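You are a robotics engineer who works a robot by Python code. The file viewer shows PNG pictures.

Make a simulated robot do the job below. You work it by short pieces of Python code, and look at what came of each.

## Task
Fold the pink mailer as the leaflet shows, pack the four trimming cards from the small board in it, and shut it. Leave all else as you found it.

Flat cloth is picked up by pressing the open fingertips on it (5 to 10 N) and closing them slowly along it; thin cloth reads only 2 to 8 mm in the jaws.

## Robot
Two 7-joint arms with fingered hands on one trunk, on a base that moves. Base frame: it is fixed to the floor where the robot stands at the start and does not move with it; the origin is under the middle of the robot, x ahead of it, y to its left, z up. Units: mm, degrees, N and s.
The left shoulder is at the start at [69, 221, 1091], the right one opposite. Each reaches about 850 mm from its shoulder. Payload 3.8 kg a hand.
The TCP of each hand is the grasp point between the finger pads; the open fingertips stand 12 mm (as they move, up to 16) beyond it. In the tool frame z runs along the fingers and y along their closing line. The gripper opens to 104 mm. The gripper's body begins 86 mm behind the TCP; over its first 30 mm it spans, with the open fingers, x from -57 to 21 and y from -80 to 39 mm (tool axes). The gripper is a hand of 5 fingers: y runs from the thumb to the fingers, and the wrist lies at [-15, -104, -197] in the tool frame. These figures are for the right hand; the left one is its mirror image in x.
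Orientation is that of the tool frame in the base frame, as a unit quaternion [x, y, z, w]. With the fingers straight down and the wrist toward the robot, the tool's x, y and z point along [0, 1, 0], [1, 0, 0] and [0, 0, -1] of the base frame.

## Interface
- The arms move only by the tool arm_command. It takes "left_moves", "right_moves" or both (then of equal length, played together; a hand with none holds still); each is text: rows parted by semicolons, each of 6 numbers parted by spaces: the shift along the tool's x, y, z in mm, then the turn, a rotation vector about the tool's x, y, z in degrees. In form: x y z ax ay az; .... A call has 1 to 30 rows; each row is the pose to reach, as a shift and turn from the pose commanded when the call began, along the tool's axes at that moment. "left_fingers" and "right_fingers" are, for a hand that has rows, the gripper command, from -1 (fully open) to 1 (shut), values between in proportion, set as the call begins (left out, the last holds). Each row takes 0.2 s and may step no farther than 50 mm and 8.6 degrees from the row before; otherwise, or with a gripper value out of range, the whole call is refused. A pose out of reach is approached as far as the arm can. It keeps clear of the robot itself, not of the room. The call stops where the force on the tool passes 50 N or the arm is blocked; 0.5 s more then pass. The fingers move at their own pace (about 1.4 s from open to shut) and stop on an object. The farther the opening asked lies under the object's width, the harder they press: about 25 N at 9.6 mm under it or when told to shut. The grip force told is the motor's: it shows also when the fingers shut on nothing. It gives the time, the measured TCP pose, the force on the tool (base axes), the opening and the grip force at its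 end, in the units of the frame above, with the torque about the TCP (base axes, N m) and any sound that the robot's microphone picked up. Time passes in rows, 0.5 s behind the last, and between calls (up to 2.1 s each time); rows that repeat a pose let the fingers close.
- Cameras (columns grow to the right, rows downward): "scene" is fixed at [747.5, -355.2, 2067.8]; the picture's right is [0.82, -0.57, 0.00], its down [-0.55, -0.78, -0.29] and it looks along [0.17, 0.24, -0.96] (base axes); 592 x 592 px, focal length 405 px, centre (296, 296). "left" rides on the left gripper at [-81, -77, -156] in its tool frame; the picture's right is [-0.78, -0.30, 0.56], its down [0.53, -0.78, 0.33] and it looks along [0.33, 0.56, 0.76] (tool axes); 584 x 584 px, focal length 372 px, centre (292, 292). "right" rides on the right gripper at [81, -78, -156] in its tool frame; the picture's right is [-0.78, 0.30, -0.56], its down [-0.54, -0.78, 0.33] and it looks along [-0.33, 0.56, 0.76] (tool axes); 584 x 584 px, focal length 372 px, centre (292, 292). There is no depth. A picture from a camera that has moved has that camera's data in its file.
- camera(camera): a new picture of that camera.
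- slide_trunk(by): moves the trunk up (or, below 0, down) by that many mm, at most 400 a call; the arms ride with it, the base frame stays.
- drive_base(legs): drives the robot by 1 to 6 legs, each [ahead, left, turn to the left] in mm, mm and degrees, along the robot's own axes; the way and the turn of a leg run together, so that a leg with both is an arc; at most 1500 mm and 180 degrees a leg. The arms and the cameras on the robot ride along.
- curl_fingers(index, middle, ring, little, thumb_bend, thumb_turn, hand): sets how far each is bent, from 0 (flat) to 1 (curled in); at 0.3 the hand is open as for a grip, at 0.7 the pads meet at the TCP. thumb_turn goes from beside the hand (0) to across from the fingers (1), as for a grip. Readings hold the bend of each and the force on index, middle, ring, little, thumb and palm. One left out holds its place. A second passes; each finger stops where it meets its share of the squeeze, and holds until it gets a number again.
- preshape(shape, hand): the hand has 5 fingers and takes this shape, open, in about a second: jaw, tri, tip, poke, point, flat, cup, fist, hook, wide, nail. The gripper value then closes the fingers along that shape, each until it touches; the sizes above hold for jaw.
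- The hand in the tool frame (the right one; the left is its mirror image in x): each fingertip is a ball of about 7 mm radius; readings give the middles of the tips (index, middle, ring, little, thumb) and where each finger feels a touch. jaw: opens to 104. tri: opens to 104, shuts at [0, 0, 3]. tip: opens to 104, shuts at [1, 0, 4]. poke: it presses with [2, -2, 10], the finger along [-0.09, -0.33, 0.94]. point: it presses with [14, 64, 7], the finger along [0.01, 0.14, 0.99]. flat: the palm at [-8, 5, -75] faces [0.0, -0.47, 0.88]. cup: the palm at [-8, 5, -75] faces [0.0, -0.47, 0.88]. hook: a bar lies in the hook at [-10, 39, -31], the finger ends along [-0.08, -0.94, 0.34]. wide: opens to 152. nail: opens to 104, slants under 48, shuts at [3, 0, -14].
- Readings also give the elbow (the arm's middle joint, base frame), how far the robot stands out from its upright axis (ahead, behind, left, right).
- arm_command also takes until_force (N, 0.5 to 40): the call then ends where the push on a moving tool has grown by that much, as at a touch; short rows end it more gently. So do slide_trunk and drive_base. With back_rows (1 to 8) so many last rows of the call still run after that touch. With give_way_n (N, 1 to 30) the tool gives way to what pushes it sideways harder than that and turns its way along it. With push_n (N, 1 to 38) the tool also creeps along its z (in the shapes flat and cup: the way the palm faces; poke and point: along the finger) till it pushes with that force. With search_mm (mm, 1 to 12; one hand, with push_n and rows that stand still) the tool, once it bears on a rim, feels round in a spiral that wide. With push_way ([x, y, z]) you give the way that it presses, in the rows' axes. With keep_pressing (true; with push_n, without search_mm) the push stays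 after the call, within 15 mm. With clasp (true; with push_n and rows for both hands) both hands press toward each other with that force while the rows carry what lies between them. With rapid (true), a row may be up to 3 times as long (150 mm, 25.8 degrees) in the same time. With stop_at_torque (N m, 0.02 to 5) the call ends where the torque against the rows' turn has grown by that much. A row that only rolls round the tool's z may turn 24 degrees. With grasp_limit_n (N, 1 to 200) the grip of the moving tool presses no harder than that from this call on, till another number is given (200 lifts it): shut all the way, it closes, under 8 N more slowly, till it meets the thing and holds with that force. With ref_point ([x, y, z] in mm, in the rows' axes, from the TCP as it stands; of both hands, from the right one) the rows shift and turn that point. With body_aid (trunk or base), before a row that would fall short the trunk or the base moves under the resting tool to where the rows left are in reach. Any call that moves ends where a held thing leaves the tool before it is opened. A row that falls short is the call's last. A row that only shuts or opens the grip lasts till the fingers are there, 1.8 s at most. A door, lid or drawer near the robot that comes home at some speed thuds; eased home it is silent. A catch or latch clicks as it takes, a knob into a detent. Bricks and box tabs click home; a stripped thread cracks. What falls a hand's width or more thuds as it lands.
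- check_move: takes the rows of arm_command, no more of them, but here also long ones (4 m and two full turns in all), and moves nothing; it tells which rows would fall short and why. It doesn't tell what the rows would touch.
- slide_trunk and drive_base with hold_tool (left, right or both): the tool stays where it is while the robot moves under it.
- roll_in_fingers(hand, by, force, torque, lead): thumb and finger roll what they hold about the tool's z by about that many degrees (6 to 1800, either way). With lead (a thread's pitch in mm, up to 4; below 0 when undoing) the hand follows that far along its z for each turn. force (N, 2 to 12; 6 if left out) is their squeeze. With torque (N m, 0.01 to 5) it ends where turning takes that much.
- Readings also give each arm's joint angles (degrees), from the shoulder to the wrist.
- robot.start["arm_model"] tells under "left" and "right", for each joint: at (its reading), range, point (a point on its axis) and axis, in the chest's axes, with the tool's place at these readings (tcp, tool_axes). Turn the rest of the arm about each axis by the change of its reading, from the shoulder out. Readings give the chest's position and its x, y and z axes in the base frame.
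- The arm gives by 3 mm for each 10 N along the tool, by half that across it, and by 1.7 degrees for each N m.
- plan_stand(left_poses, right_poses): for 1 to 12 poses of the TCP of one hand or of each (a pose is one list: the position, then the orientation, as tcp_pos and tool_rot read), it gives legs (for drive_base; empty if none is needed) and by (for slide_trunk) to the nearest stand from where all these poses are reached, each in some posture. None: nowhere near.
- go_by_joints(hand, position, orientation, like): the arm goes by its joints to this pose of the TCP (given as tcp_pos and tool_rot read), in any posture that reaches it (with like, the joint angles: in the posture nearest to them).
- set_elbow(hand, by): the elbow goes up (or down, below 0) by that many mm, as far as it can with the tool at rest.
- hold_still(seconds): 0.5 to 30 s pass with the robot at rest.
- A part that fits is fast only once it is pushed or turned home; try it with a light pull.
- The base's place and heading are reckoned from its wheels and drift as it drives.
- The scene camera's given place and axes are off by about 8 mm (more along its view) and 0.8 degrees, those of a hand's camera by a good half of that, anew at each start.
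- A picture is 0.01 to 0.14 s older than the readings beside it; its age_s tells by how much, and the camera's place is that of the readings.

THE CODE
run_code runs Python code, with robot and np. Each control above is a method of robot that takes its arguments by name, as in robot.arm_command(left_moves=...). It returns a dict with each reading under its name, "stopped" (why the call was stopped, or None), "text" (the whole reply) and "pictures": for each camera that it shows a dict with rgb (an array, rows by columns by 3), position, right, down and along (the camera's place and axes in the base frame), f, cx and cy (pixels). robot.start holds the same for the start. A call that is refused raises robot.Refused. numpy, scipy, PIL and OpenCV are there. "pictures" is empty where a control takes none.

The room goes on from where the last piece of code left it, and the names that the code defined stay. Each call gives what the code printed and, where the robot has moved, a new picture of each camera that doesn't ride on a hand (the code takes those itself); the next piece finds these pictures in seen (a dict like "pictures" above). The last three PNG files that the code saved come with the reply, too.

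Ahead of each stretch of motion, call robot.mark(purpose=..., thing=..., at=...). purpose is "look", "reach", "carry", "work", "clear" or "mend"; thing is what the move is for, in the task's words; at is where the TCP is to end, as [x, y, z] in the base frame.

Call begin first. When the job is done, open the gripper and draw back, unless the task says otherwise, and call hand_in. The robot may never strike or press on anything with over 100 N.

Request:
begin()

```text
The code runs in /workdir/runs/start0.
time_s: 0.0
left_tcp_pos: [434.4, 226.1, 1095.5]
left_tool_rot: [0.707, 0.707, 0.0, -0.001]
left_wrist_force: [-0.6, 0.5, -1.4]
left_wrist_torque: [-0.03, 0.0, 0.02]
left_opening: 103.7
left_gripper_force: 0.1
left_shape: jaw
left_bend: [0.3, 0.3, 0.3, 0.3, 0.3, 0.97]
left_finger forces: [0.0, 0.0, 0.1, 0.0, 0.0, 0.1]
left_fingertips: [[-6.7, 58.0, 2.9], [10.3, 58.3, 4.0], [27.3, 60.2, -0.3], [43.6, 56.8, -19.9], [0.4, -58.9, 1.8]]
left_joint angles: [83.6, 56.4, -27.5, 127.1, 74.1, -115.2, 51.3]
left_elbow: [240.9, 458.2, 1062.2]
right_tcp_pos: [435.4, -173.9, 1029.2]
right_tool_rot: [0.708, 0.706, 0.0, 0.0]
right_wrist_force: [-0.3, 0.1, -0.1]
right_wrist_torque: [0.01, 0.0, 0.01]
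right_opening: 103.6
right_gripper_force: 0.1
right_shape: jaw
right_bend: [0.3, 0.3, 0.3, 0.3, 0.3, 0.97]
right_finger forces: [0.0, 0.0, 0.1, 0.0, 0.0, 0.0]
right_fingertips: [[6.1, 58.2, 3.1], [-11.5, 58.6, 3.9], [-27.9, 58.8, 0.3], [-43.2, 56.9, -18.9], [0.6, -60.2, 2.2]]
right_joint angles: [77.4, 52.9, -35.6, 134.5, 65.2, -111.0, 60.1]
right_elbow: [250.8, -442.7, 1038.2]
trunk travel left (down, up): [-175.0, 281.0]
robot x, y, heading: [-1.8, -1.1, -0.1]
stands out: [511.0, 316.0, 536.0, 519.0]
chest position: [28.9, -0.5, 1099.8]
chest axes: [[0.9785, 0.0, -0.2062], [0.0, 1.0, 0.0], [0.2062, 0.0, 0.9785]]
at 0 s; pictures: scene
```

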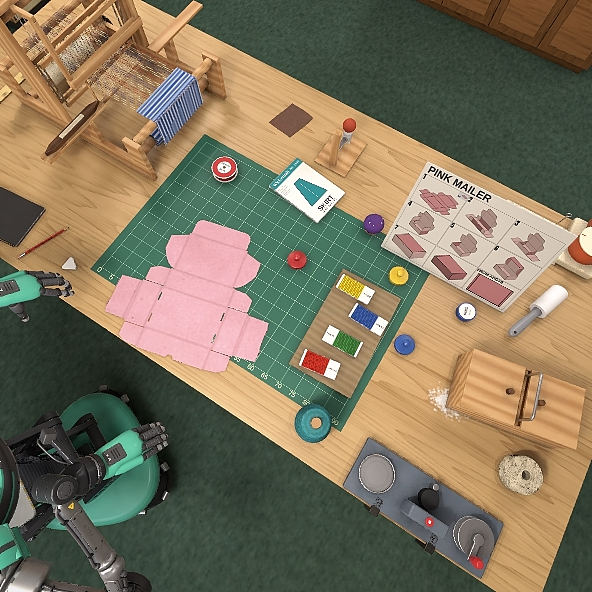

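```python
from PIL import Image
import cv2, json
print(robot.start.keys())
print(robot.start['arm_model'])
pics={}
for c in ['scene','left','right']:
    r=robot.camera(camera=c)
    print(r['text'])
    pics[c]=r['pictures'][c]
    print({k:v for k,v in pics[c].items() if k!='rgb'})
def crop(p,x0,y0,x1,y1,s,name):
    im=Image.fromarray(p['rgb'] if isinstance(p,dict) else p).crop((x0,y0,x1,y1)).resize((int((x1-x0)*s),int((y1-y0)*s)),Image.LANCZOS); im.save(name)
crop(pics['scene'],370,150,592,320,5,'leaf.png')
Image.fromarray(np.hstack([pics['left']['rgb'],pics['right']['rgb']])).save('hands.png')
crop(pics['scene'],90,200,290,390,5,'box.png')
```

```text
dict_keys(['stopped', 'text', 'time_s', 'left_tcp_pos', 'left_tool_rot', 'left_wrist_force', 'left_wrist_torque', 'left_opening', 'left_gripper_force', 'left_shape', 'left_bend', 'left_finger forces', 'left_fingertips', 'left_joint angles', 'left_elbow', 'right_tcp_pos', 'right_tool_rot', 'right_wrist_force', 'right_wrist_torque', 'right_opening', 'right_gripper_force', 'right_shape', 'right_bend', 'right_finger forces', 'right_fingertips', 'right_joint angles', 'right_elbow', 'trunk travel left (down, up)', 'robot x, y, heading', 'stands out', 'chest position', 'chest axes', 'pictures', 'arm_model'])
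{'left': {'at': [83.58, 56.41, -27.49, 127.09, 74.05, -115.17, 51.29], 'range': [[-66.0, 170.0], [-23.0, 147.0], [-147.0, 147.0], [2.0, 144.0], [-164.0, 164.0], [-115.0, 115.0], [-172.0, 172.0]], 'point': [[39.7, 152.1, 0.2], [39.7, 221.1, 0.2], [87.8, 294.1, -5.2], [214.4, 456.8, 7.0], [241.5, 397.8, 94.6], [253.1, 240.3, 252.1], [294.5, 240.3, 215.9]], 'axis': [[0.0, -1.0, 0.0], [0.1116, 0.0, 0.9938], [-0.5497, -0.8331, 0.0617], [0.6829, -0.4907, -0.5412], [-0.0522, 0.7061, -0.7062], [-0.513, -0.6257, -0.5877], [-0.7532, -0.0002, 0.6577]], 'slides': [False, False, False, False, False, False, False], 'tcp': [395.9, 225.3, 80.6], 'tool_axes': [[-0.0004, 1.0, -0.0001], [0.9786, 0.0004, 0.2057], [0.2057, 0.0, -0.9786]]}, 'right': {'at': [77.4, 52.91, -35.56, 134.5, 65.21, -111.0, 60.1], 'range': [[-66.0, 170.0], [-23.0, 147.0], [-147.0, 147.0], [2.0, 144.0], [-164.0, 164.0], [-115.0, 115.0], [-172.0, 172.0]], 'point': [[39.7, -152.1, 0.2], [39.7, -221.1, 0.2], [91.2, -291.0, -11.3], [230.2, -443.7, -17.7], [259.5, -368.3, 55.5], [267.8, -187.8, 186.2], [309.2, -187.9, 150.1]], 'axis': [[0.0, -1.0, 0.0], [-0.2179, 0.0, -0.976], [0.5886, -0.7977, -0.1314], [-0.5066, -0.4906, 0.709], [0.0369, 0.8092, 0.5863], [0.5696, -0.4991, 0.653], [0.7533, -0.0006, -0.6576]], 'slides': [False, False, False, False, False, False, False], 'tcp': [410.6, -173.0, 14.7], 'tool_axes': [[0.0009, 1.0, 0.0001], [0.9786, -0.0009, 0.2059], [0.2059, -0.0001, -0.9786]]}}
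taken
{'position': array([ 747.5, -355.2, 2067.8]), 'right': array([ 0.8188, -0.5741,  0.    ]), 'down': array([-0.5492, -0.7833, -0.2912]), 'along': array([ 0.1672,  0.2385, -0.9566]), 'f': 404.7, 'cx': 296.0, 'cy': 296.0, 'age_s': 0.088}
taken
{'position': array([ 356.8,  144.5, 1251.7]), 'right': array([-0.2966, -0.7757, -0.5571]), 'down': array([-0.7763,  0.5356, -0.3324]), 'along': array([ 0.5563,  0.3339, -0.761 ]), 'f': 372.4, 'cx': 292.0, 'cy': 292.0, 'age_s': 0.081}
taken
{'position': array([ 358.5,  -90.6, 1184.6]), 'right': array([ 0.2963, -0.7763,  0.5564]), 'down': array([-0.7773, -0.5345, -0.3318]), 'along': array([ 0.5549, -0.3341, -0.7618]), 'f': 372.4, 'cx': 292.0, 'cy': 292.0, 'age_s': 0.075}
at 0 s; pictures: leaf.png, hands.png, box.png
```

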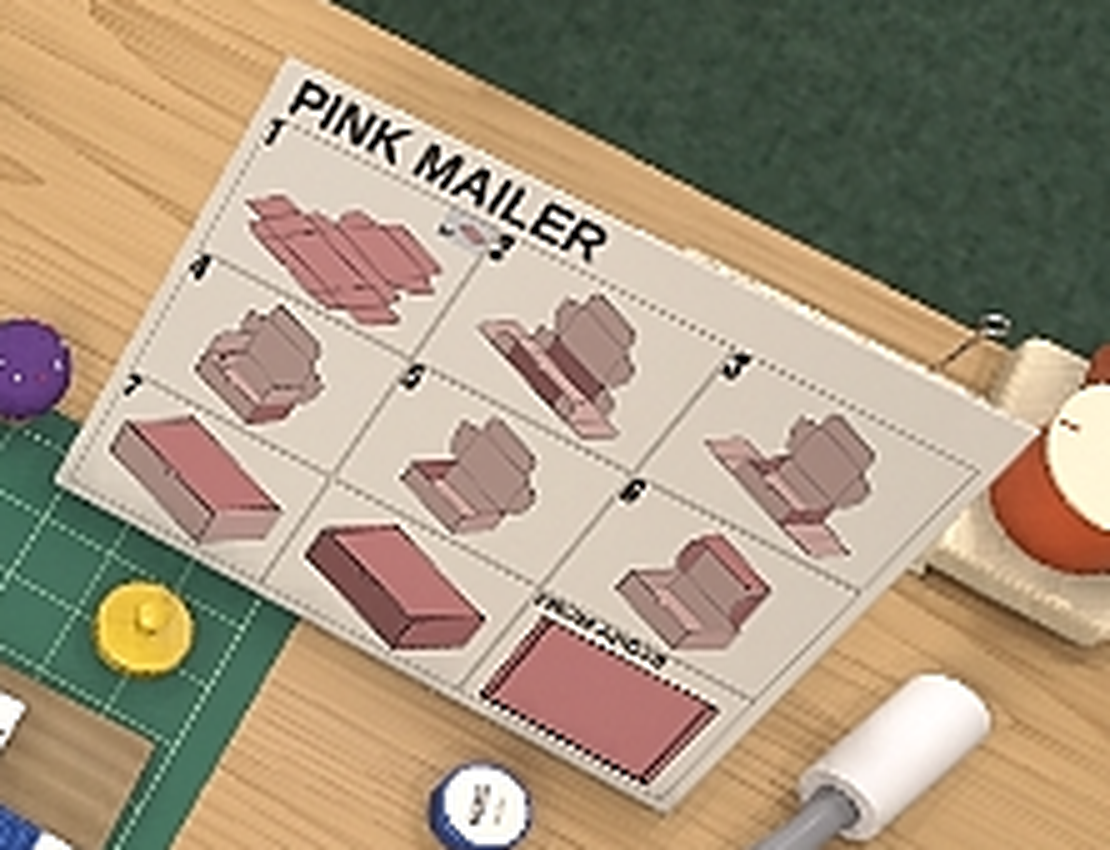

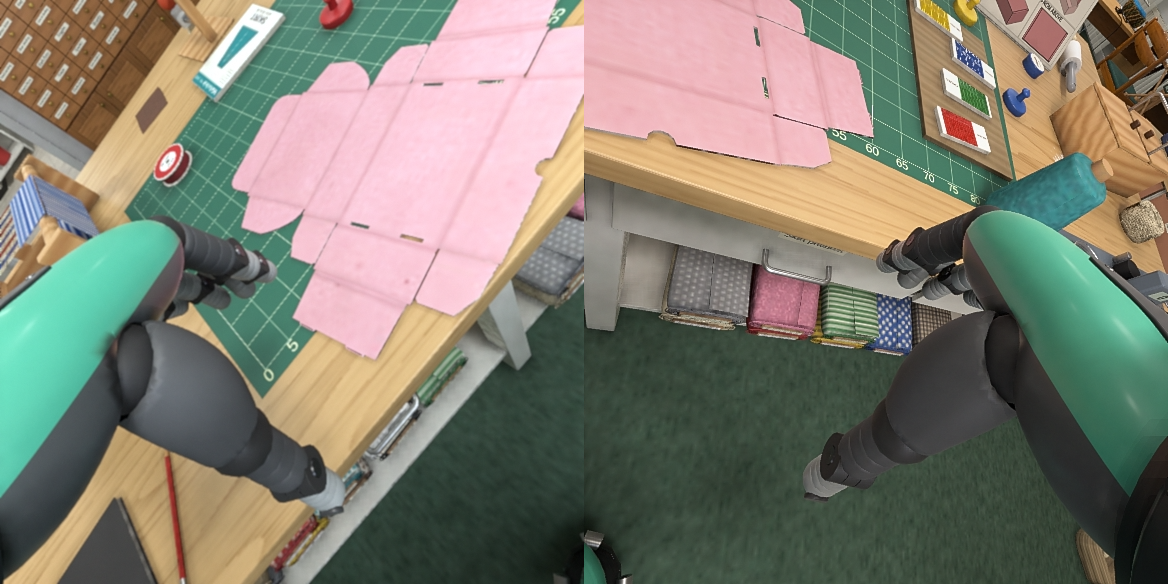

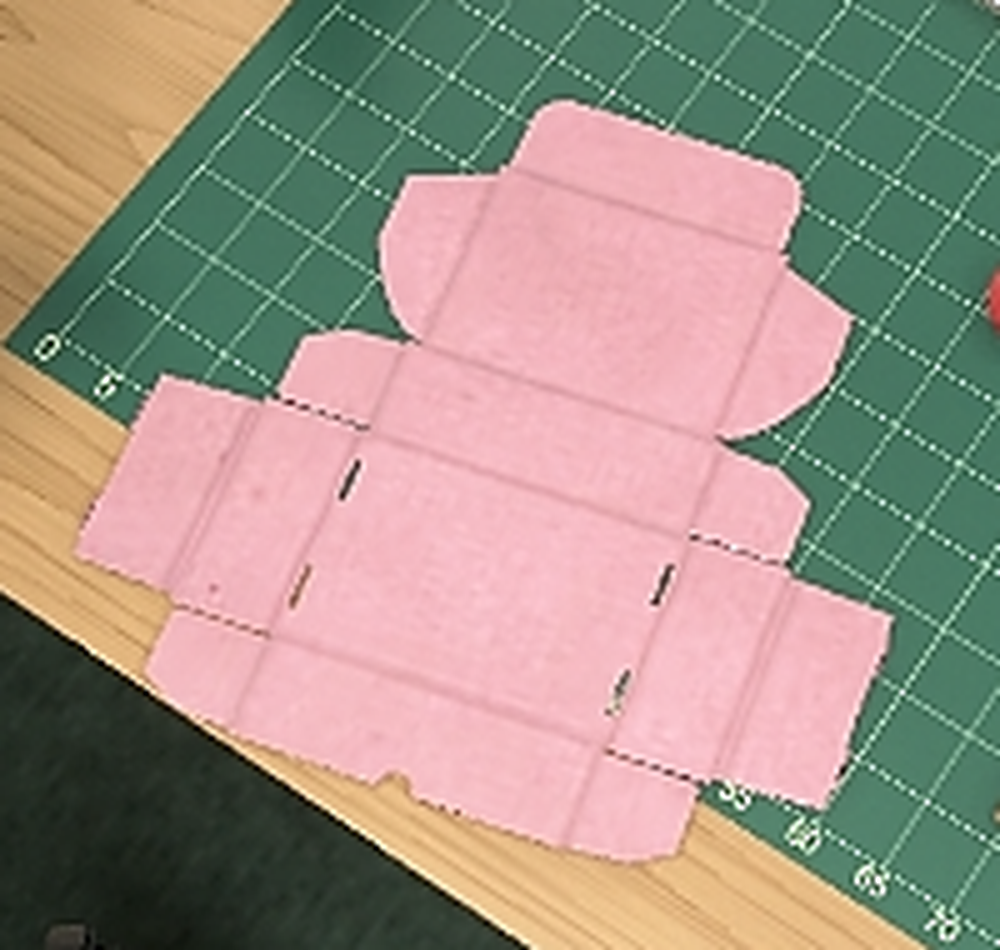

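```python
def avg(c,n=6):
    ps=[robot.camera(camera=c)['pictures'][c] for i in range(n)]
    p=dict(ps[-1]); p['rgb']=np.mean([q['rgb'].astype(float) for q in ps],0).round().astype(np.uint8); return p
P0={c:avg(c) for c in ['scene','left','right']}
crop(P0['left'],220,0,584,380,3,'l.png')
crop(P0['right'],0,0,320,190,4,'r.png')
# rectify leaflet
src=np.float32([[370+289/5,150+57/5],[370+1040/5,150+430/5],[370+668/5,150+811/5],[370+55/5,150+480/5]])
M=cv2.getPerspectiveTransform(src,np.float32([[0,0],[1400,0],[1400,1100],[0,1100]]))
Image.fromarray(cv2.warpPerspective(P0['scene']['rgb'],M,(1400,1100),flags=cv2.INTER_CUBIC)).save('leaf.png')
```

```text
at 0 s; pictures: l.png, r.png, leaf.png
```

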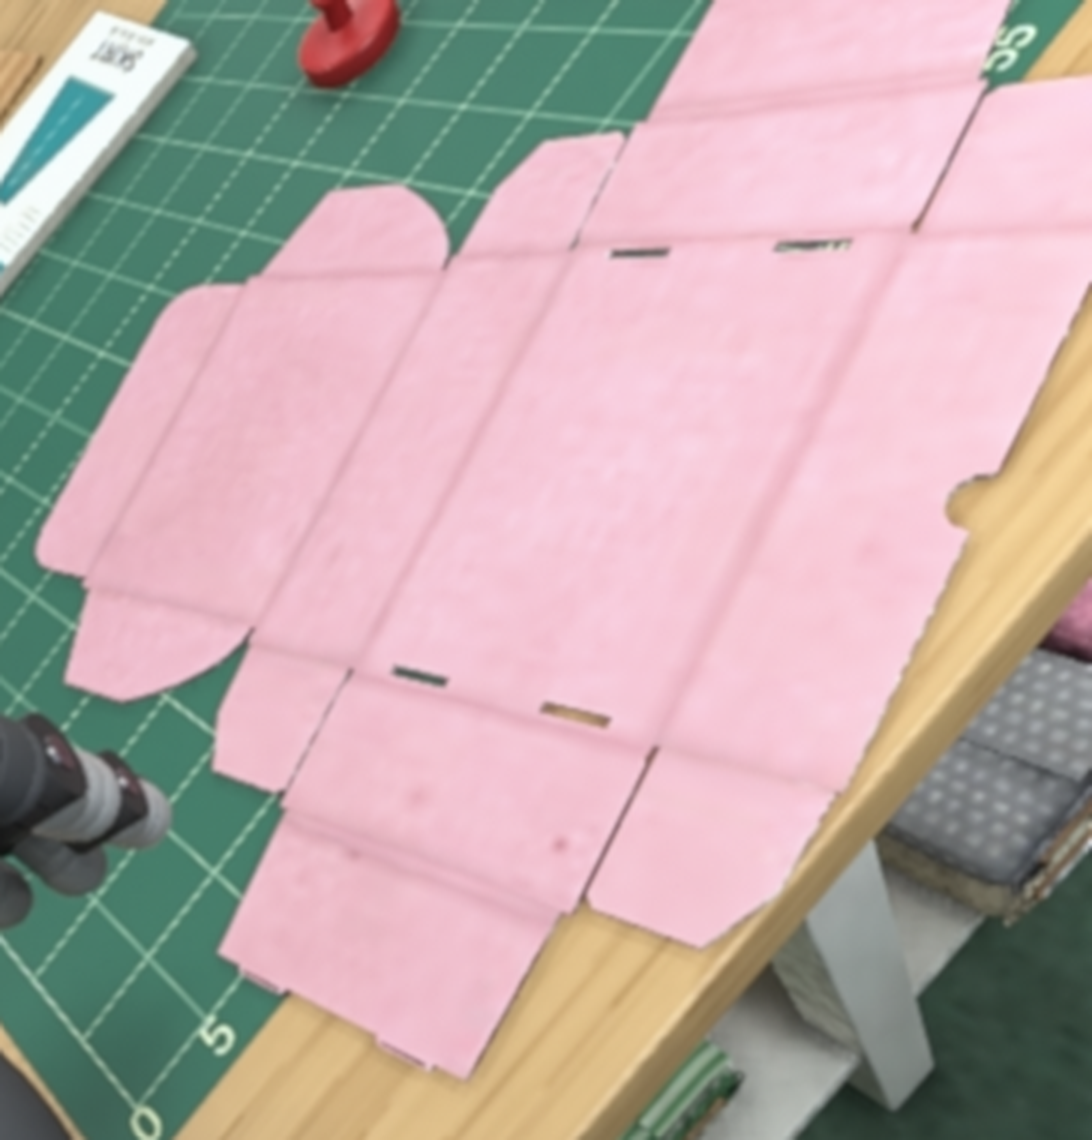

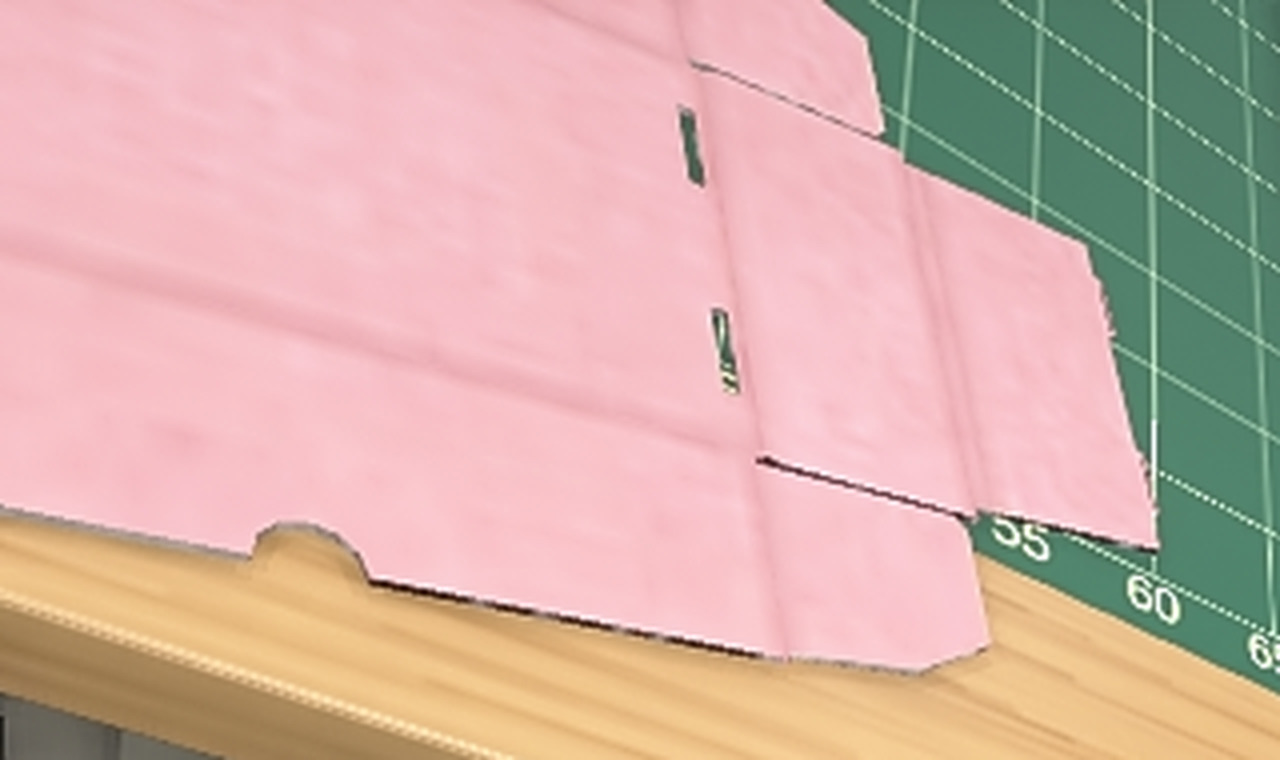

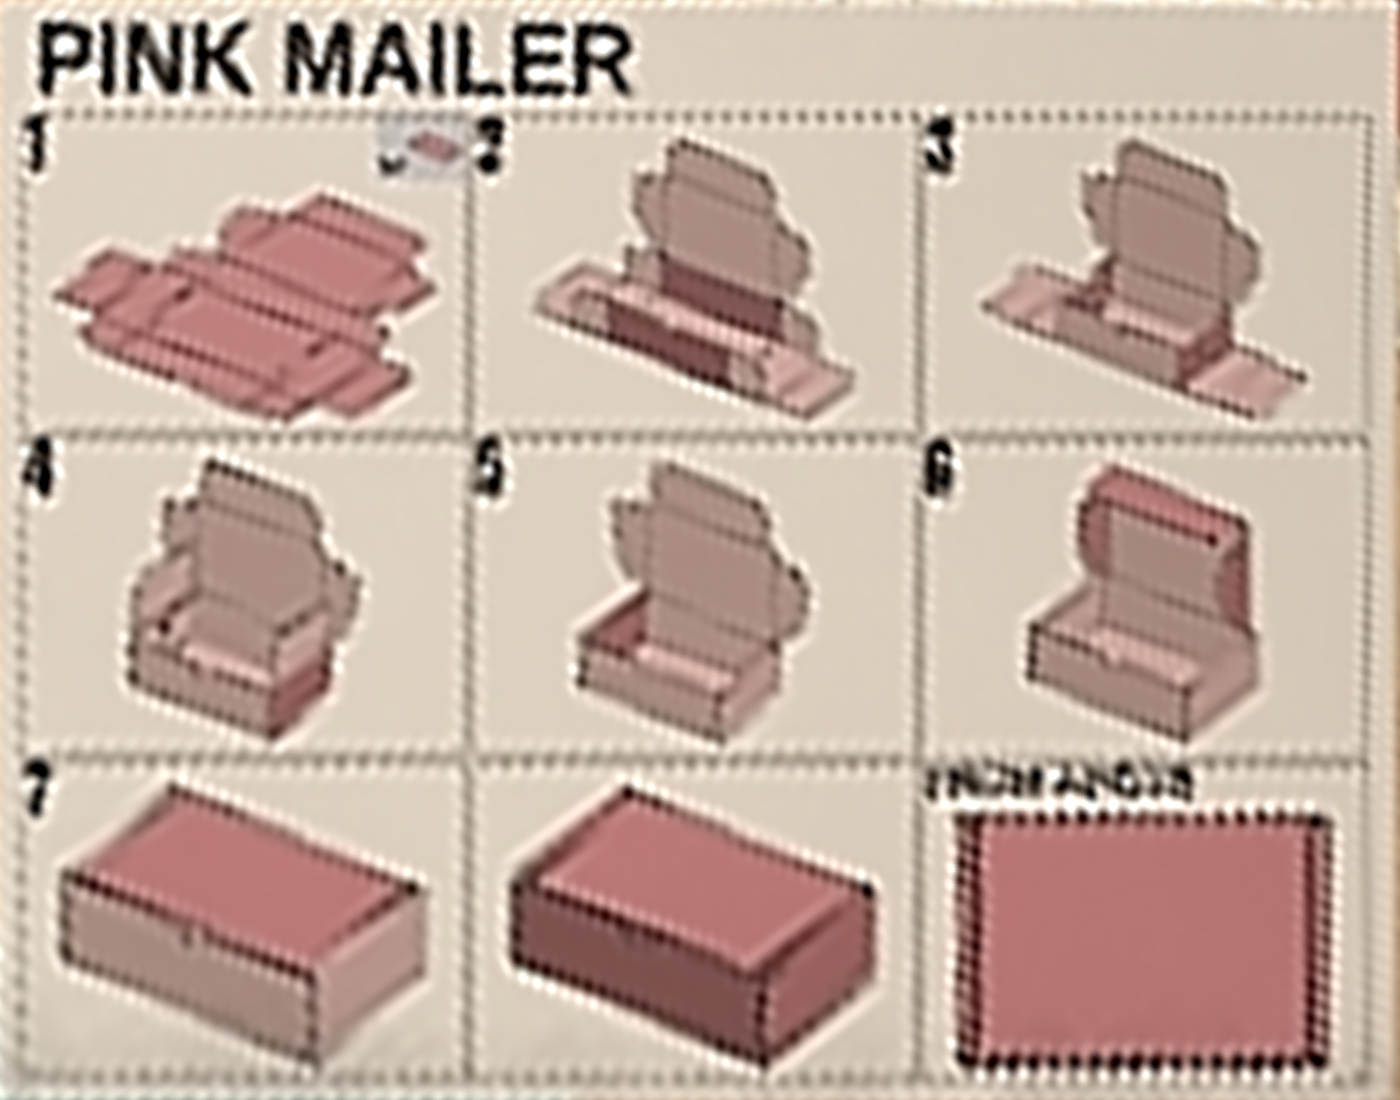

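```python
def ray(p,u,v):
    d=p['along']+p['right']*(u-p['cx'])/p['f']+p['down']*(v-p['cy'])/p['f']; return np.array(p['position'],float),d/np.linalg.norm(d)
def tri(obs):
    A=np.zeros((3,3));b=np.zeros(3);R=[]
    for p,u,v in obs:
        o,d=ray(p,u,v);M=np.eye(3)-np.outer(d,d);A+=M;b+=M@o;R.append((o,M))
    X=np.linalg.solve(A,b);return X,[round(float(np.linalg.norm(M@(X-o))),1) for o,M in R]
def onz(p,u,v,z):
    o,d=ray(p,u,v);return o+d*(z-o[2])/d[2]
def proj(p,X):
    X=np.atleast_2d(X)-p['position'];z=X@p['along']
    return np.c_[p['cx']+p['f']*(X@p['right'])/z,p['cy']+p['f']*(X@p['down'])/z]
np.set_printoptions(precision=1,suppress=True,linewidth=200)
L=lambda u,v:(P0['left'],220+u/3,v/3); S=lambda u,v:(P0['scene'],90+u/5,200+v/5); Rr=lambda u,v:(P0['right'],u/4,v/4)
F={'sLR':[L(420,676),S(350,480)],'sLF':[L(576,715),S(301,586)],'sRR':[L(640,253),S(662,584),Rr(692,146)],'sRF':[L(814,246),S(618,693),Rr(726,351)],
'bLR':[L(351,670),S(368,429)],'bLF':[L(656,748),S(270,635)],'bRR':[L(577,243),S(690,537),Rr(690,63)],'bRF':[L(915,230),S(605,750),Rr(758,460)],
'LinR':[L(219,952),S(161,375)],'LinF':[L(467,1078),S(74,553)],'RinR':[S(892,620),Rr(1087,245)],'RinF':[S(825,807),Rr(1158,548)],
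'backtopL':[L(251,628),S(415,343)],'backtopR':[L(446,266),S(717,437)],'lidL':[L(88,588),S(500,173)],'lidR':[L(262,274),S(785,260)],
'notchL':[L(968,530),S(375,783),Rr(250,557)],'notchR':[L(998,474),S(412,795),Rr(372,580)],
'earRRtip':[L(622,133),S(787,562),Rr(884,133)],'wingL':[L(66,682),S(407,178)],'wingR':[L(333,190),S(852,320)],'fwL':[L(838,793),S(235,733)],'fwR':[S(566,847),Rr(787,658)]}
for k,o in F.items():
    print(k,*tri(o), ' | LR only', tri([q for q in o if q[0] is not P0['scene']])[0] if len(o)==3 else '')
```

```text
sLR [620.1 175.7 914.1] [10.1, 10.1]  | LR only 
sLF [566.3 136.7 913.6] [12.1, 12.1]  | LR only 
sRR [741.3  18.8 904.5] [11.5, 12.5, 4.8]  | LR only [761.8  24.6 892. ]
sRF [687.2 -20.6 903.8] [12.4, 14.4, 5.2]  | LR only [706.5 -15.8 890.8]
bLR [644.1 197.7 913. ] [9.6, 9.6]  | LR only 
bLF [538.2 121.8 913.5] [13.1, 13.1]  | LR only 
bRR [769.2  33.2 904.8] [10.1, 11.6, 3.9]  | LR only [786.9  39.1 895. ]
bRF [664.4 -43.2 902.8] [12.9, 16.1, 5.4]  | LR only [682.7 -38.5 890.3]
LinR [559.4 287.3 931.1] [6.9, 6.9]  | LR only 
LinF [469.3 220.3 934.1] [10.5, 10.5]  | LR only 
RinR [835.6 -80.8 907.9] [8.9, 8.9]  | LR only 
RinF [ 744.7 -147.8  904.7] [10.4, 10.4]  | LR only 
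backtopL [694.2 226.9 916. ] [8.4, 8.4]  | LR only 
backtopR [815.3  76.9 899.7] [9.4, 9.4]  | LR only 
lidL [793.8 296.4 910.1] [6.5, 6.5]  | LR only 
lidR [910.5 147.1 900.5] [5.8, 5.8]  | LR only 
notchL [549.2  13.3 908.6] [14.8, 16.3, 5.2]  | LR only [567.4  20.  889.8]
notchR [562.4  -3.7 906. ] [14.2, 16.4, 5.8]  | LR only [580.1   2.3 888.8]
earRRtip [809.3 -10.4 901.9] [11.6, 13.6, 5.1]  | LR only [830.7  -5.2 891.1]
wingL [743.9 322.5 915.9] [5.6, 5.6]  | LR only 
wingR [924.2  93.4 898.4] [8.8, 8.8]  | LR only 
fwL [495.1  86.8 904.9] [15.7, 15.7]  | LR only 
fwR [611.3 -84.1 912.8] [10.0, 10.0]  | LR only
at 0 s; pictures: none, as the robot has not moved
```

```python
def ortho(p,z,x0,x1,y0,y1,s,grid=100):
    H=int((x1-x0)*s);W=int((y1-y0)*s)
    X,Y=np.meshgrid(x1-np.arange(H)/s,y1-np.arange(W)/s,indexing='ij')
    uv=proj(p,np.c_[X.ravel(),Y.ravel(),np.full(X.size,z)]).astype(np.float32)-0.5
    im=cv2.remap(p['rgb'],uv[:,0].reshape(H,W),uv[:,1].reshape(H,W),cv2.INTER_CUBIC)
    if grid:
        for x in range(int(np.ceil(x0/grid))*grid,int(x1),grid):
            cv2.line(im,(0,int((x1-x)*s)),(12,int((x1-x)*s)),(255,0,0),1);cv2.putText(im,str(x),(14,int((x1-x)*s)+4),0,0.45,(255,0,0),1)
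        for y in range(int(np.ceil(y0/grid))*grid,int(y1),grid):
            cv2.line(im,(int((y1-y)*s),0),(int((y1-y)*s),12),(255,0,0),1);cv2.putText(im,str(y),(int((y1-y)*s)-12,26),0,0.45,(255,0,0),1)
    return im
Image.fromarray(ortho(P0['scene'],895,-100,1500,-800,800,0.8)).save('o.png')
crop(P0['scene'],80,120,440,450,3.5,'s.png')
Image.fromarray(np.hstack([cv2.resize(P0['left']['rgb'],None,fx=1.6,fy=1.6,interpolation=cv2.INTER_CUBIC),cv2.resize(P0['right']['rgb'],None,fx=1.6,fy=1.6,interpolation=cv2.INTER_CUBIC)])).save('hands.png')
```

```text
at 0 s; pictures: o.png, s.png, hands.png
```

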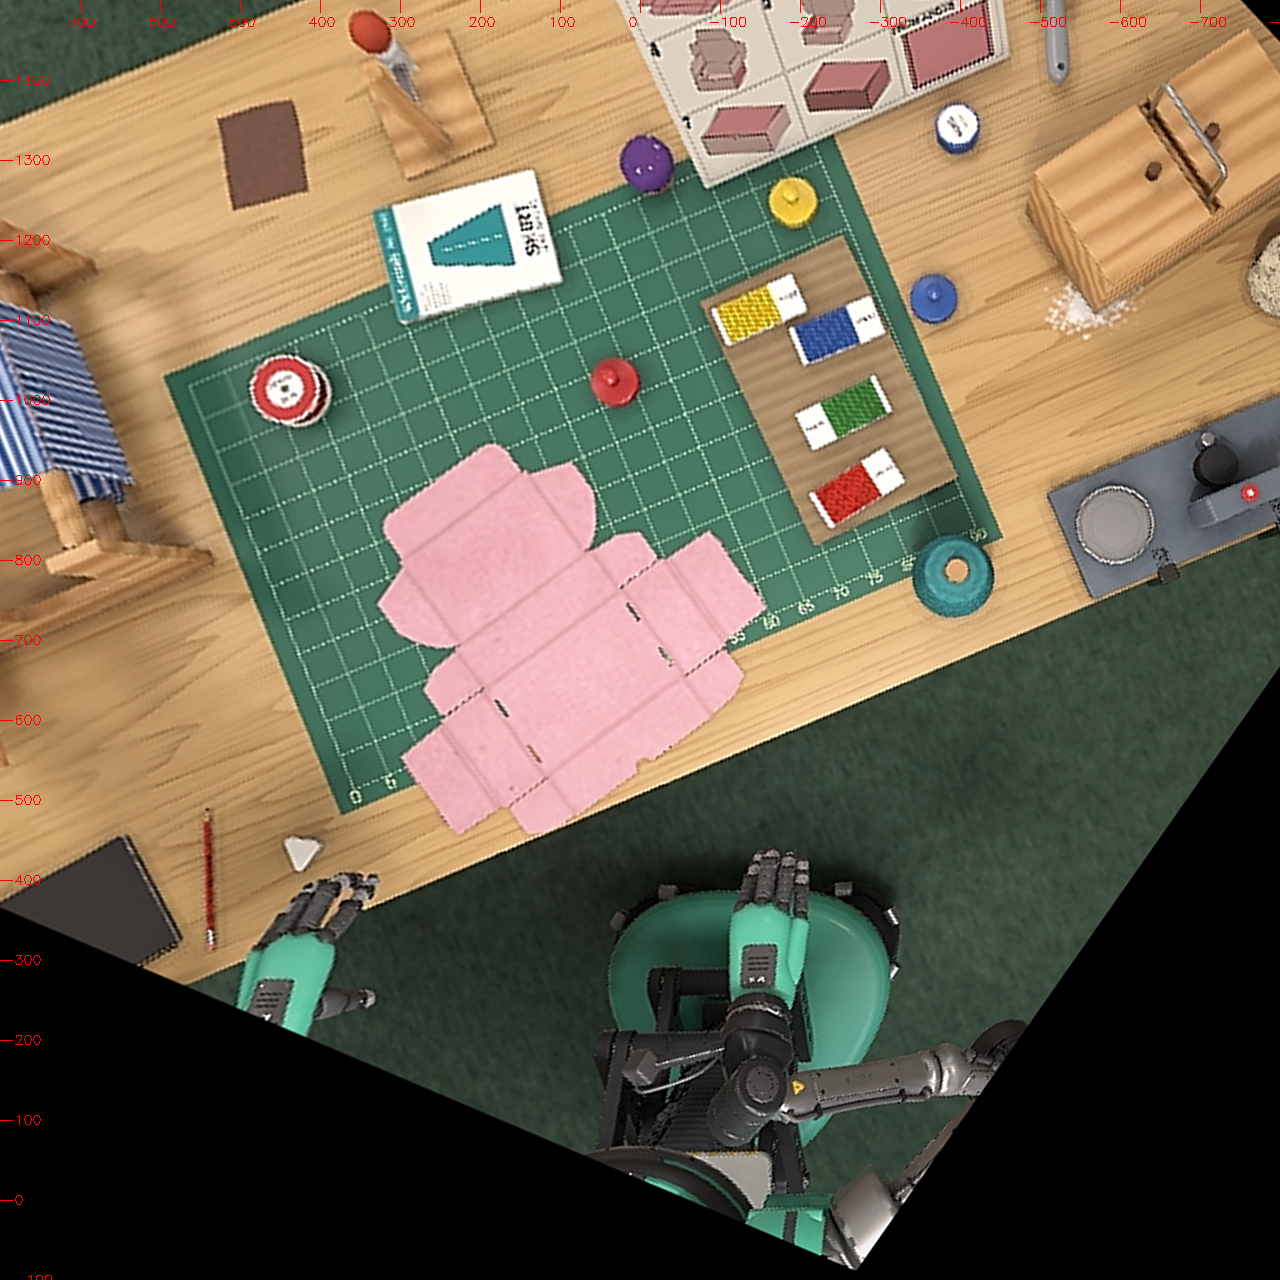

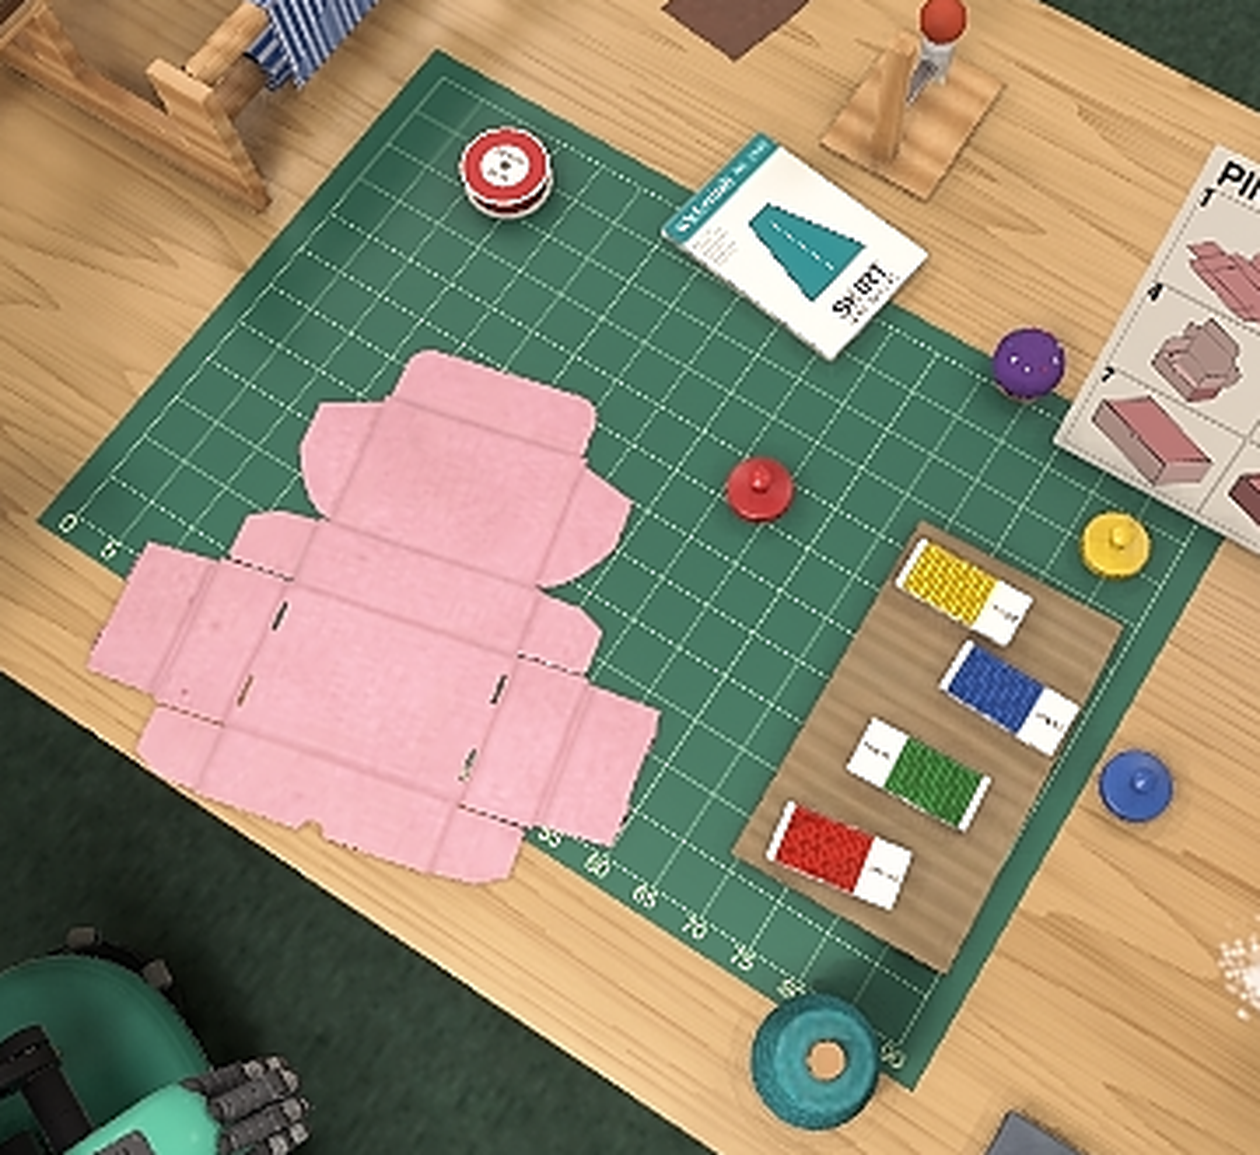

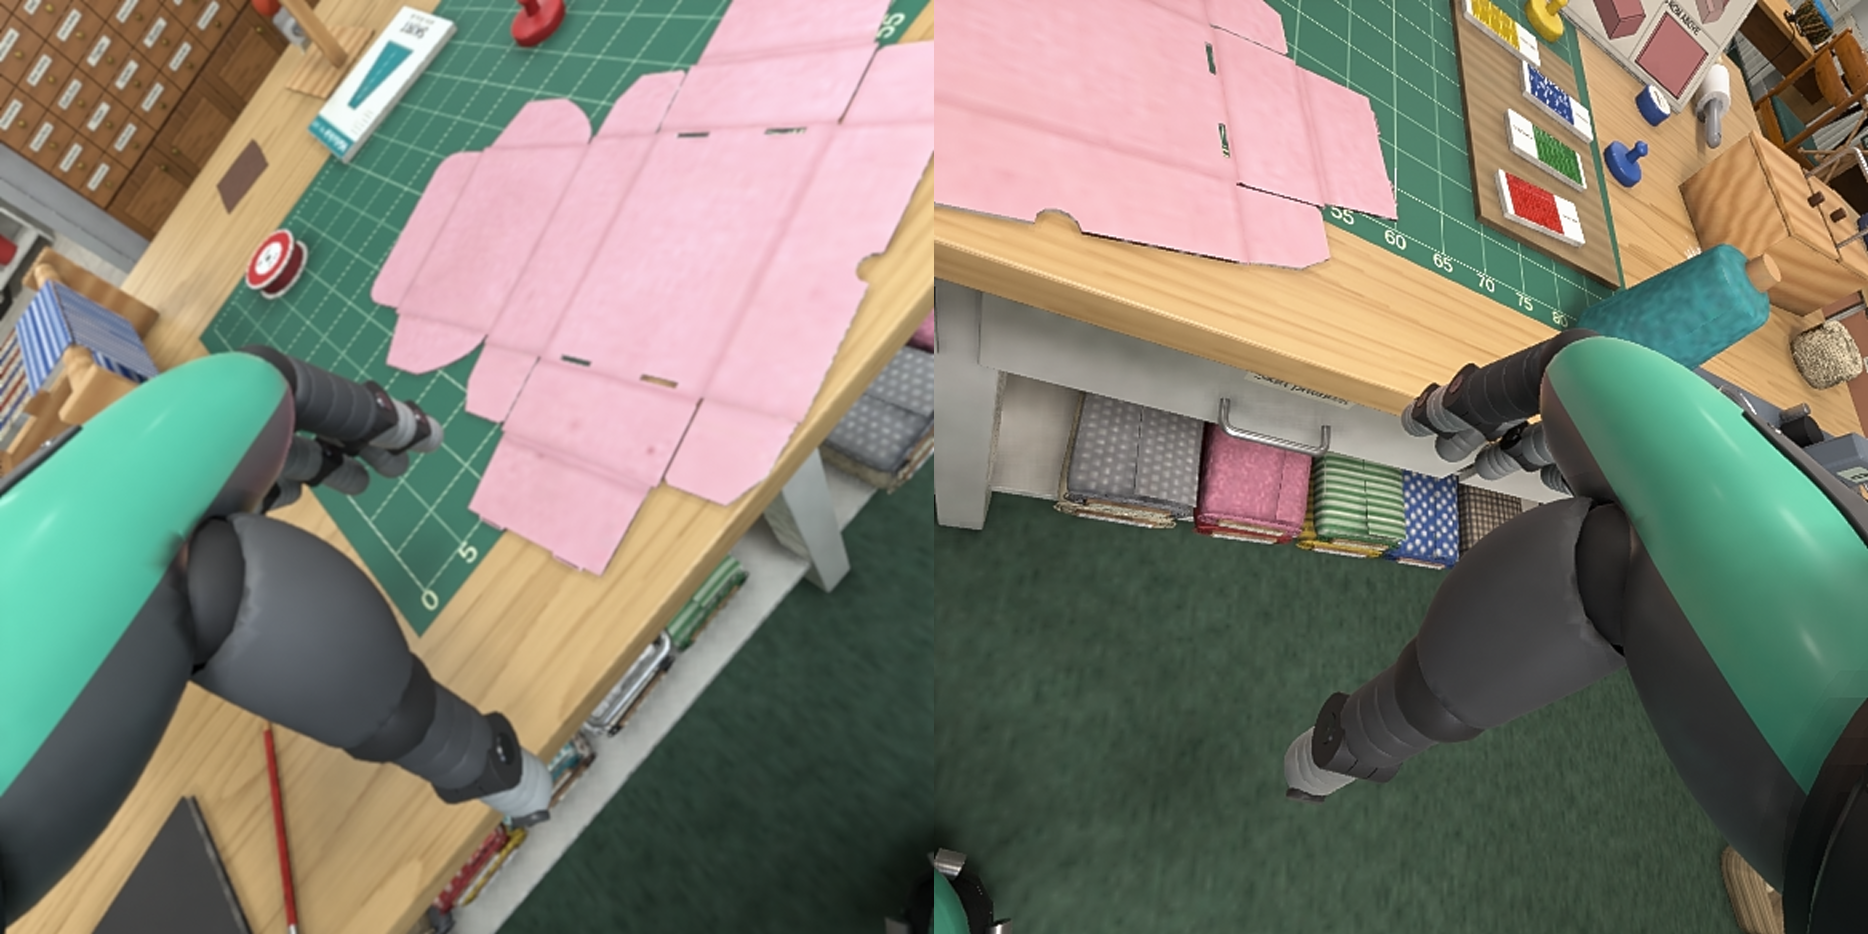

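```python
from scipy.optimize import least_squares, minimize
from scipy.spatial.transform import Rotation as Rot
from scipy import ndimage as ndi
Image.fromarray(np.vstack([ortho(P0[c],893,420,1150,-480,620,0.9) for c in ['left','right']])).save('o.png')
Image.fromarray(ortho(P0['scene'],893,420,1400,-480,620,1.3)).save('o2.png')
```

```text
at 0 s; pictures: o.png, o2.png
```

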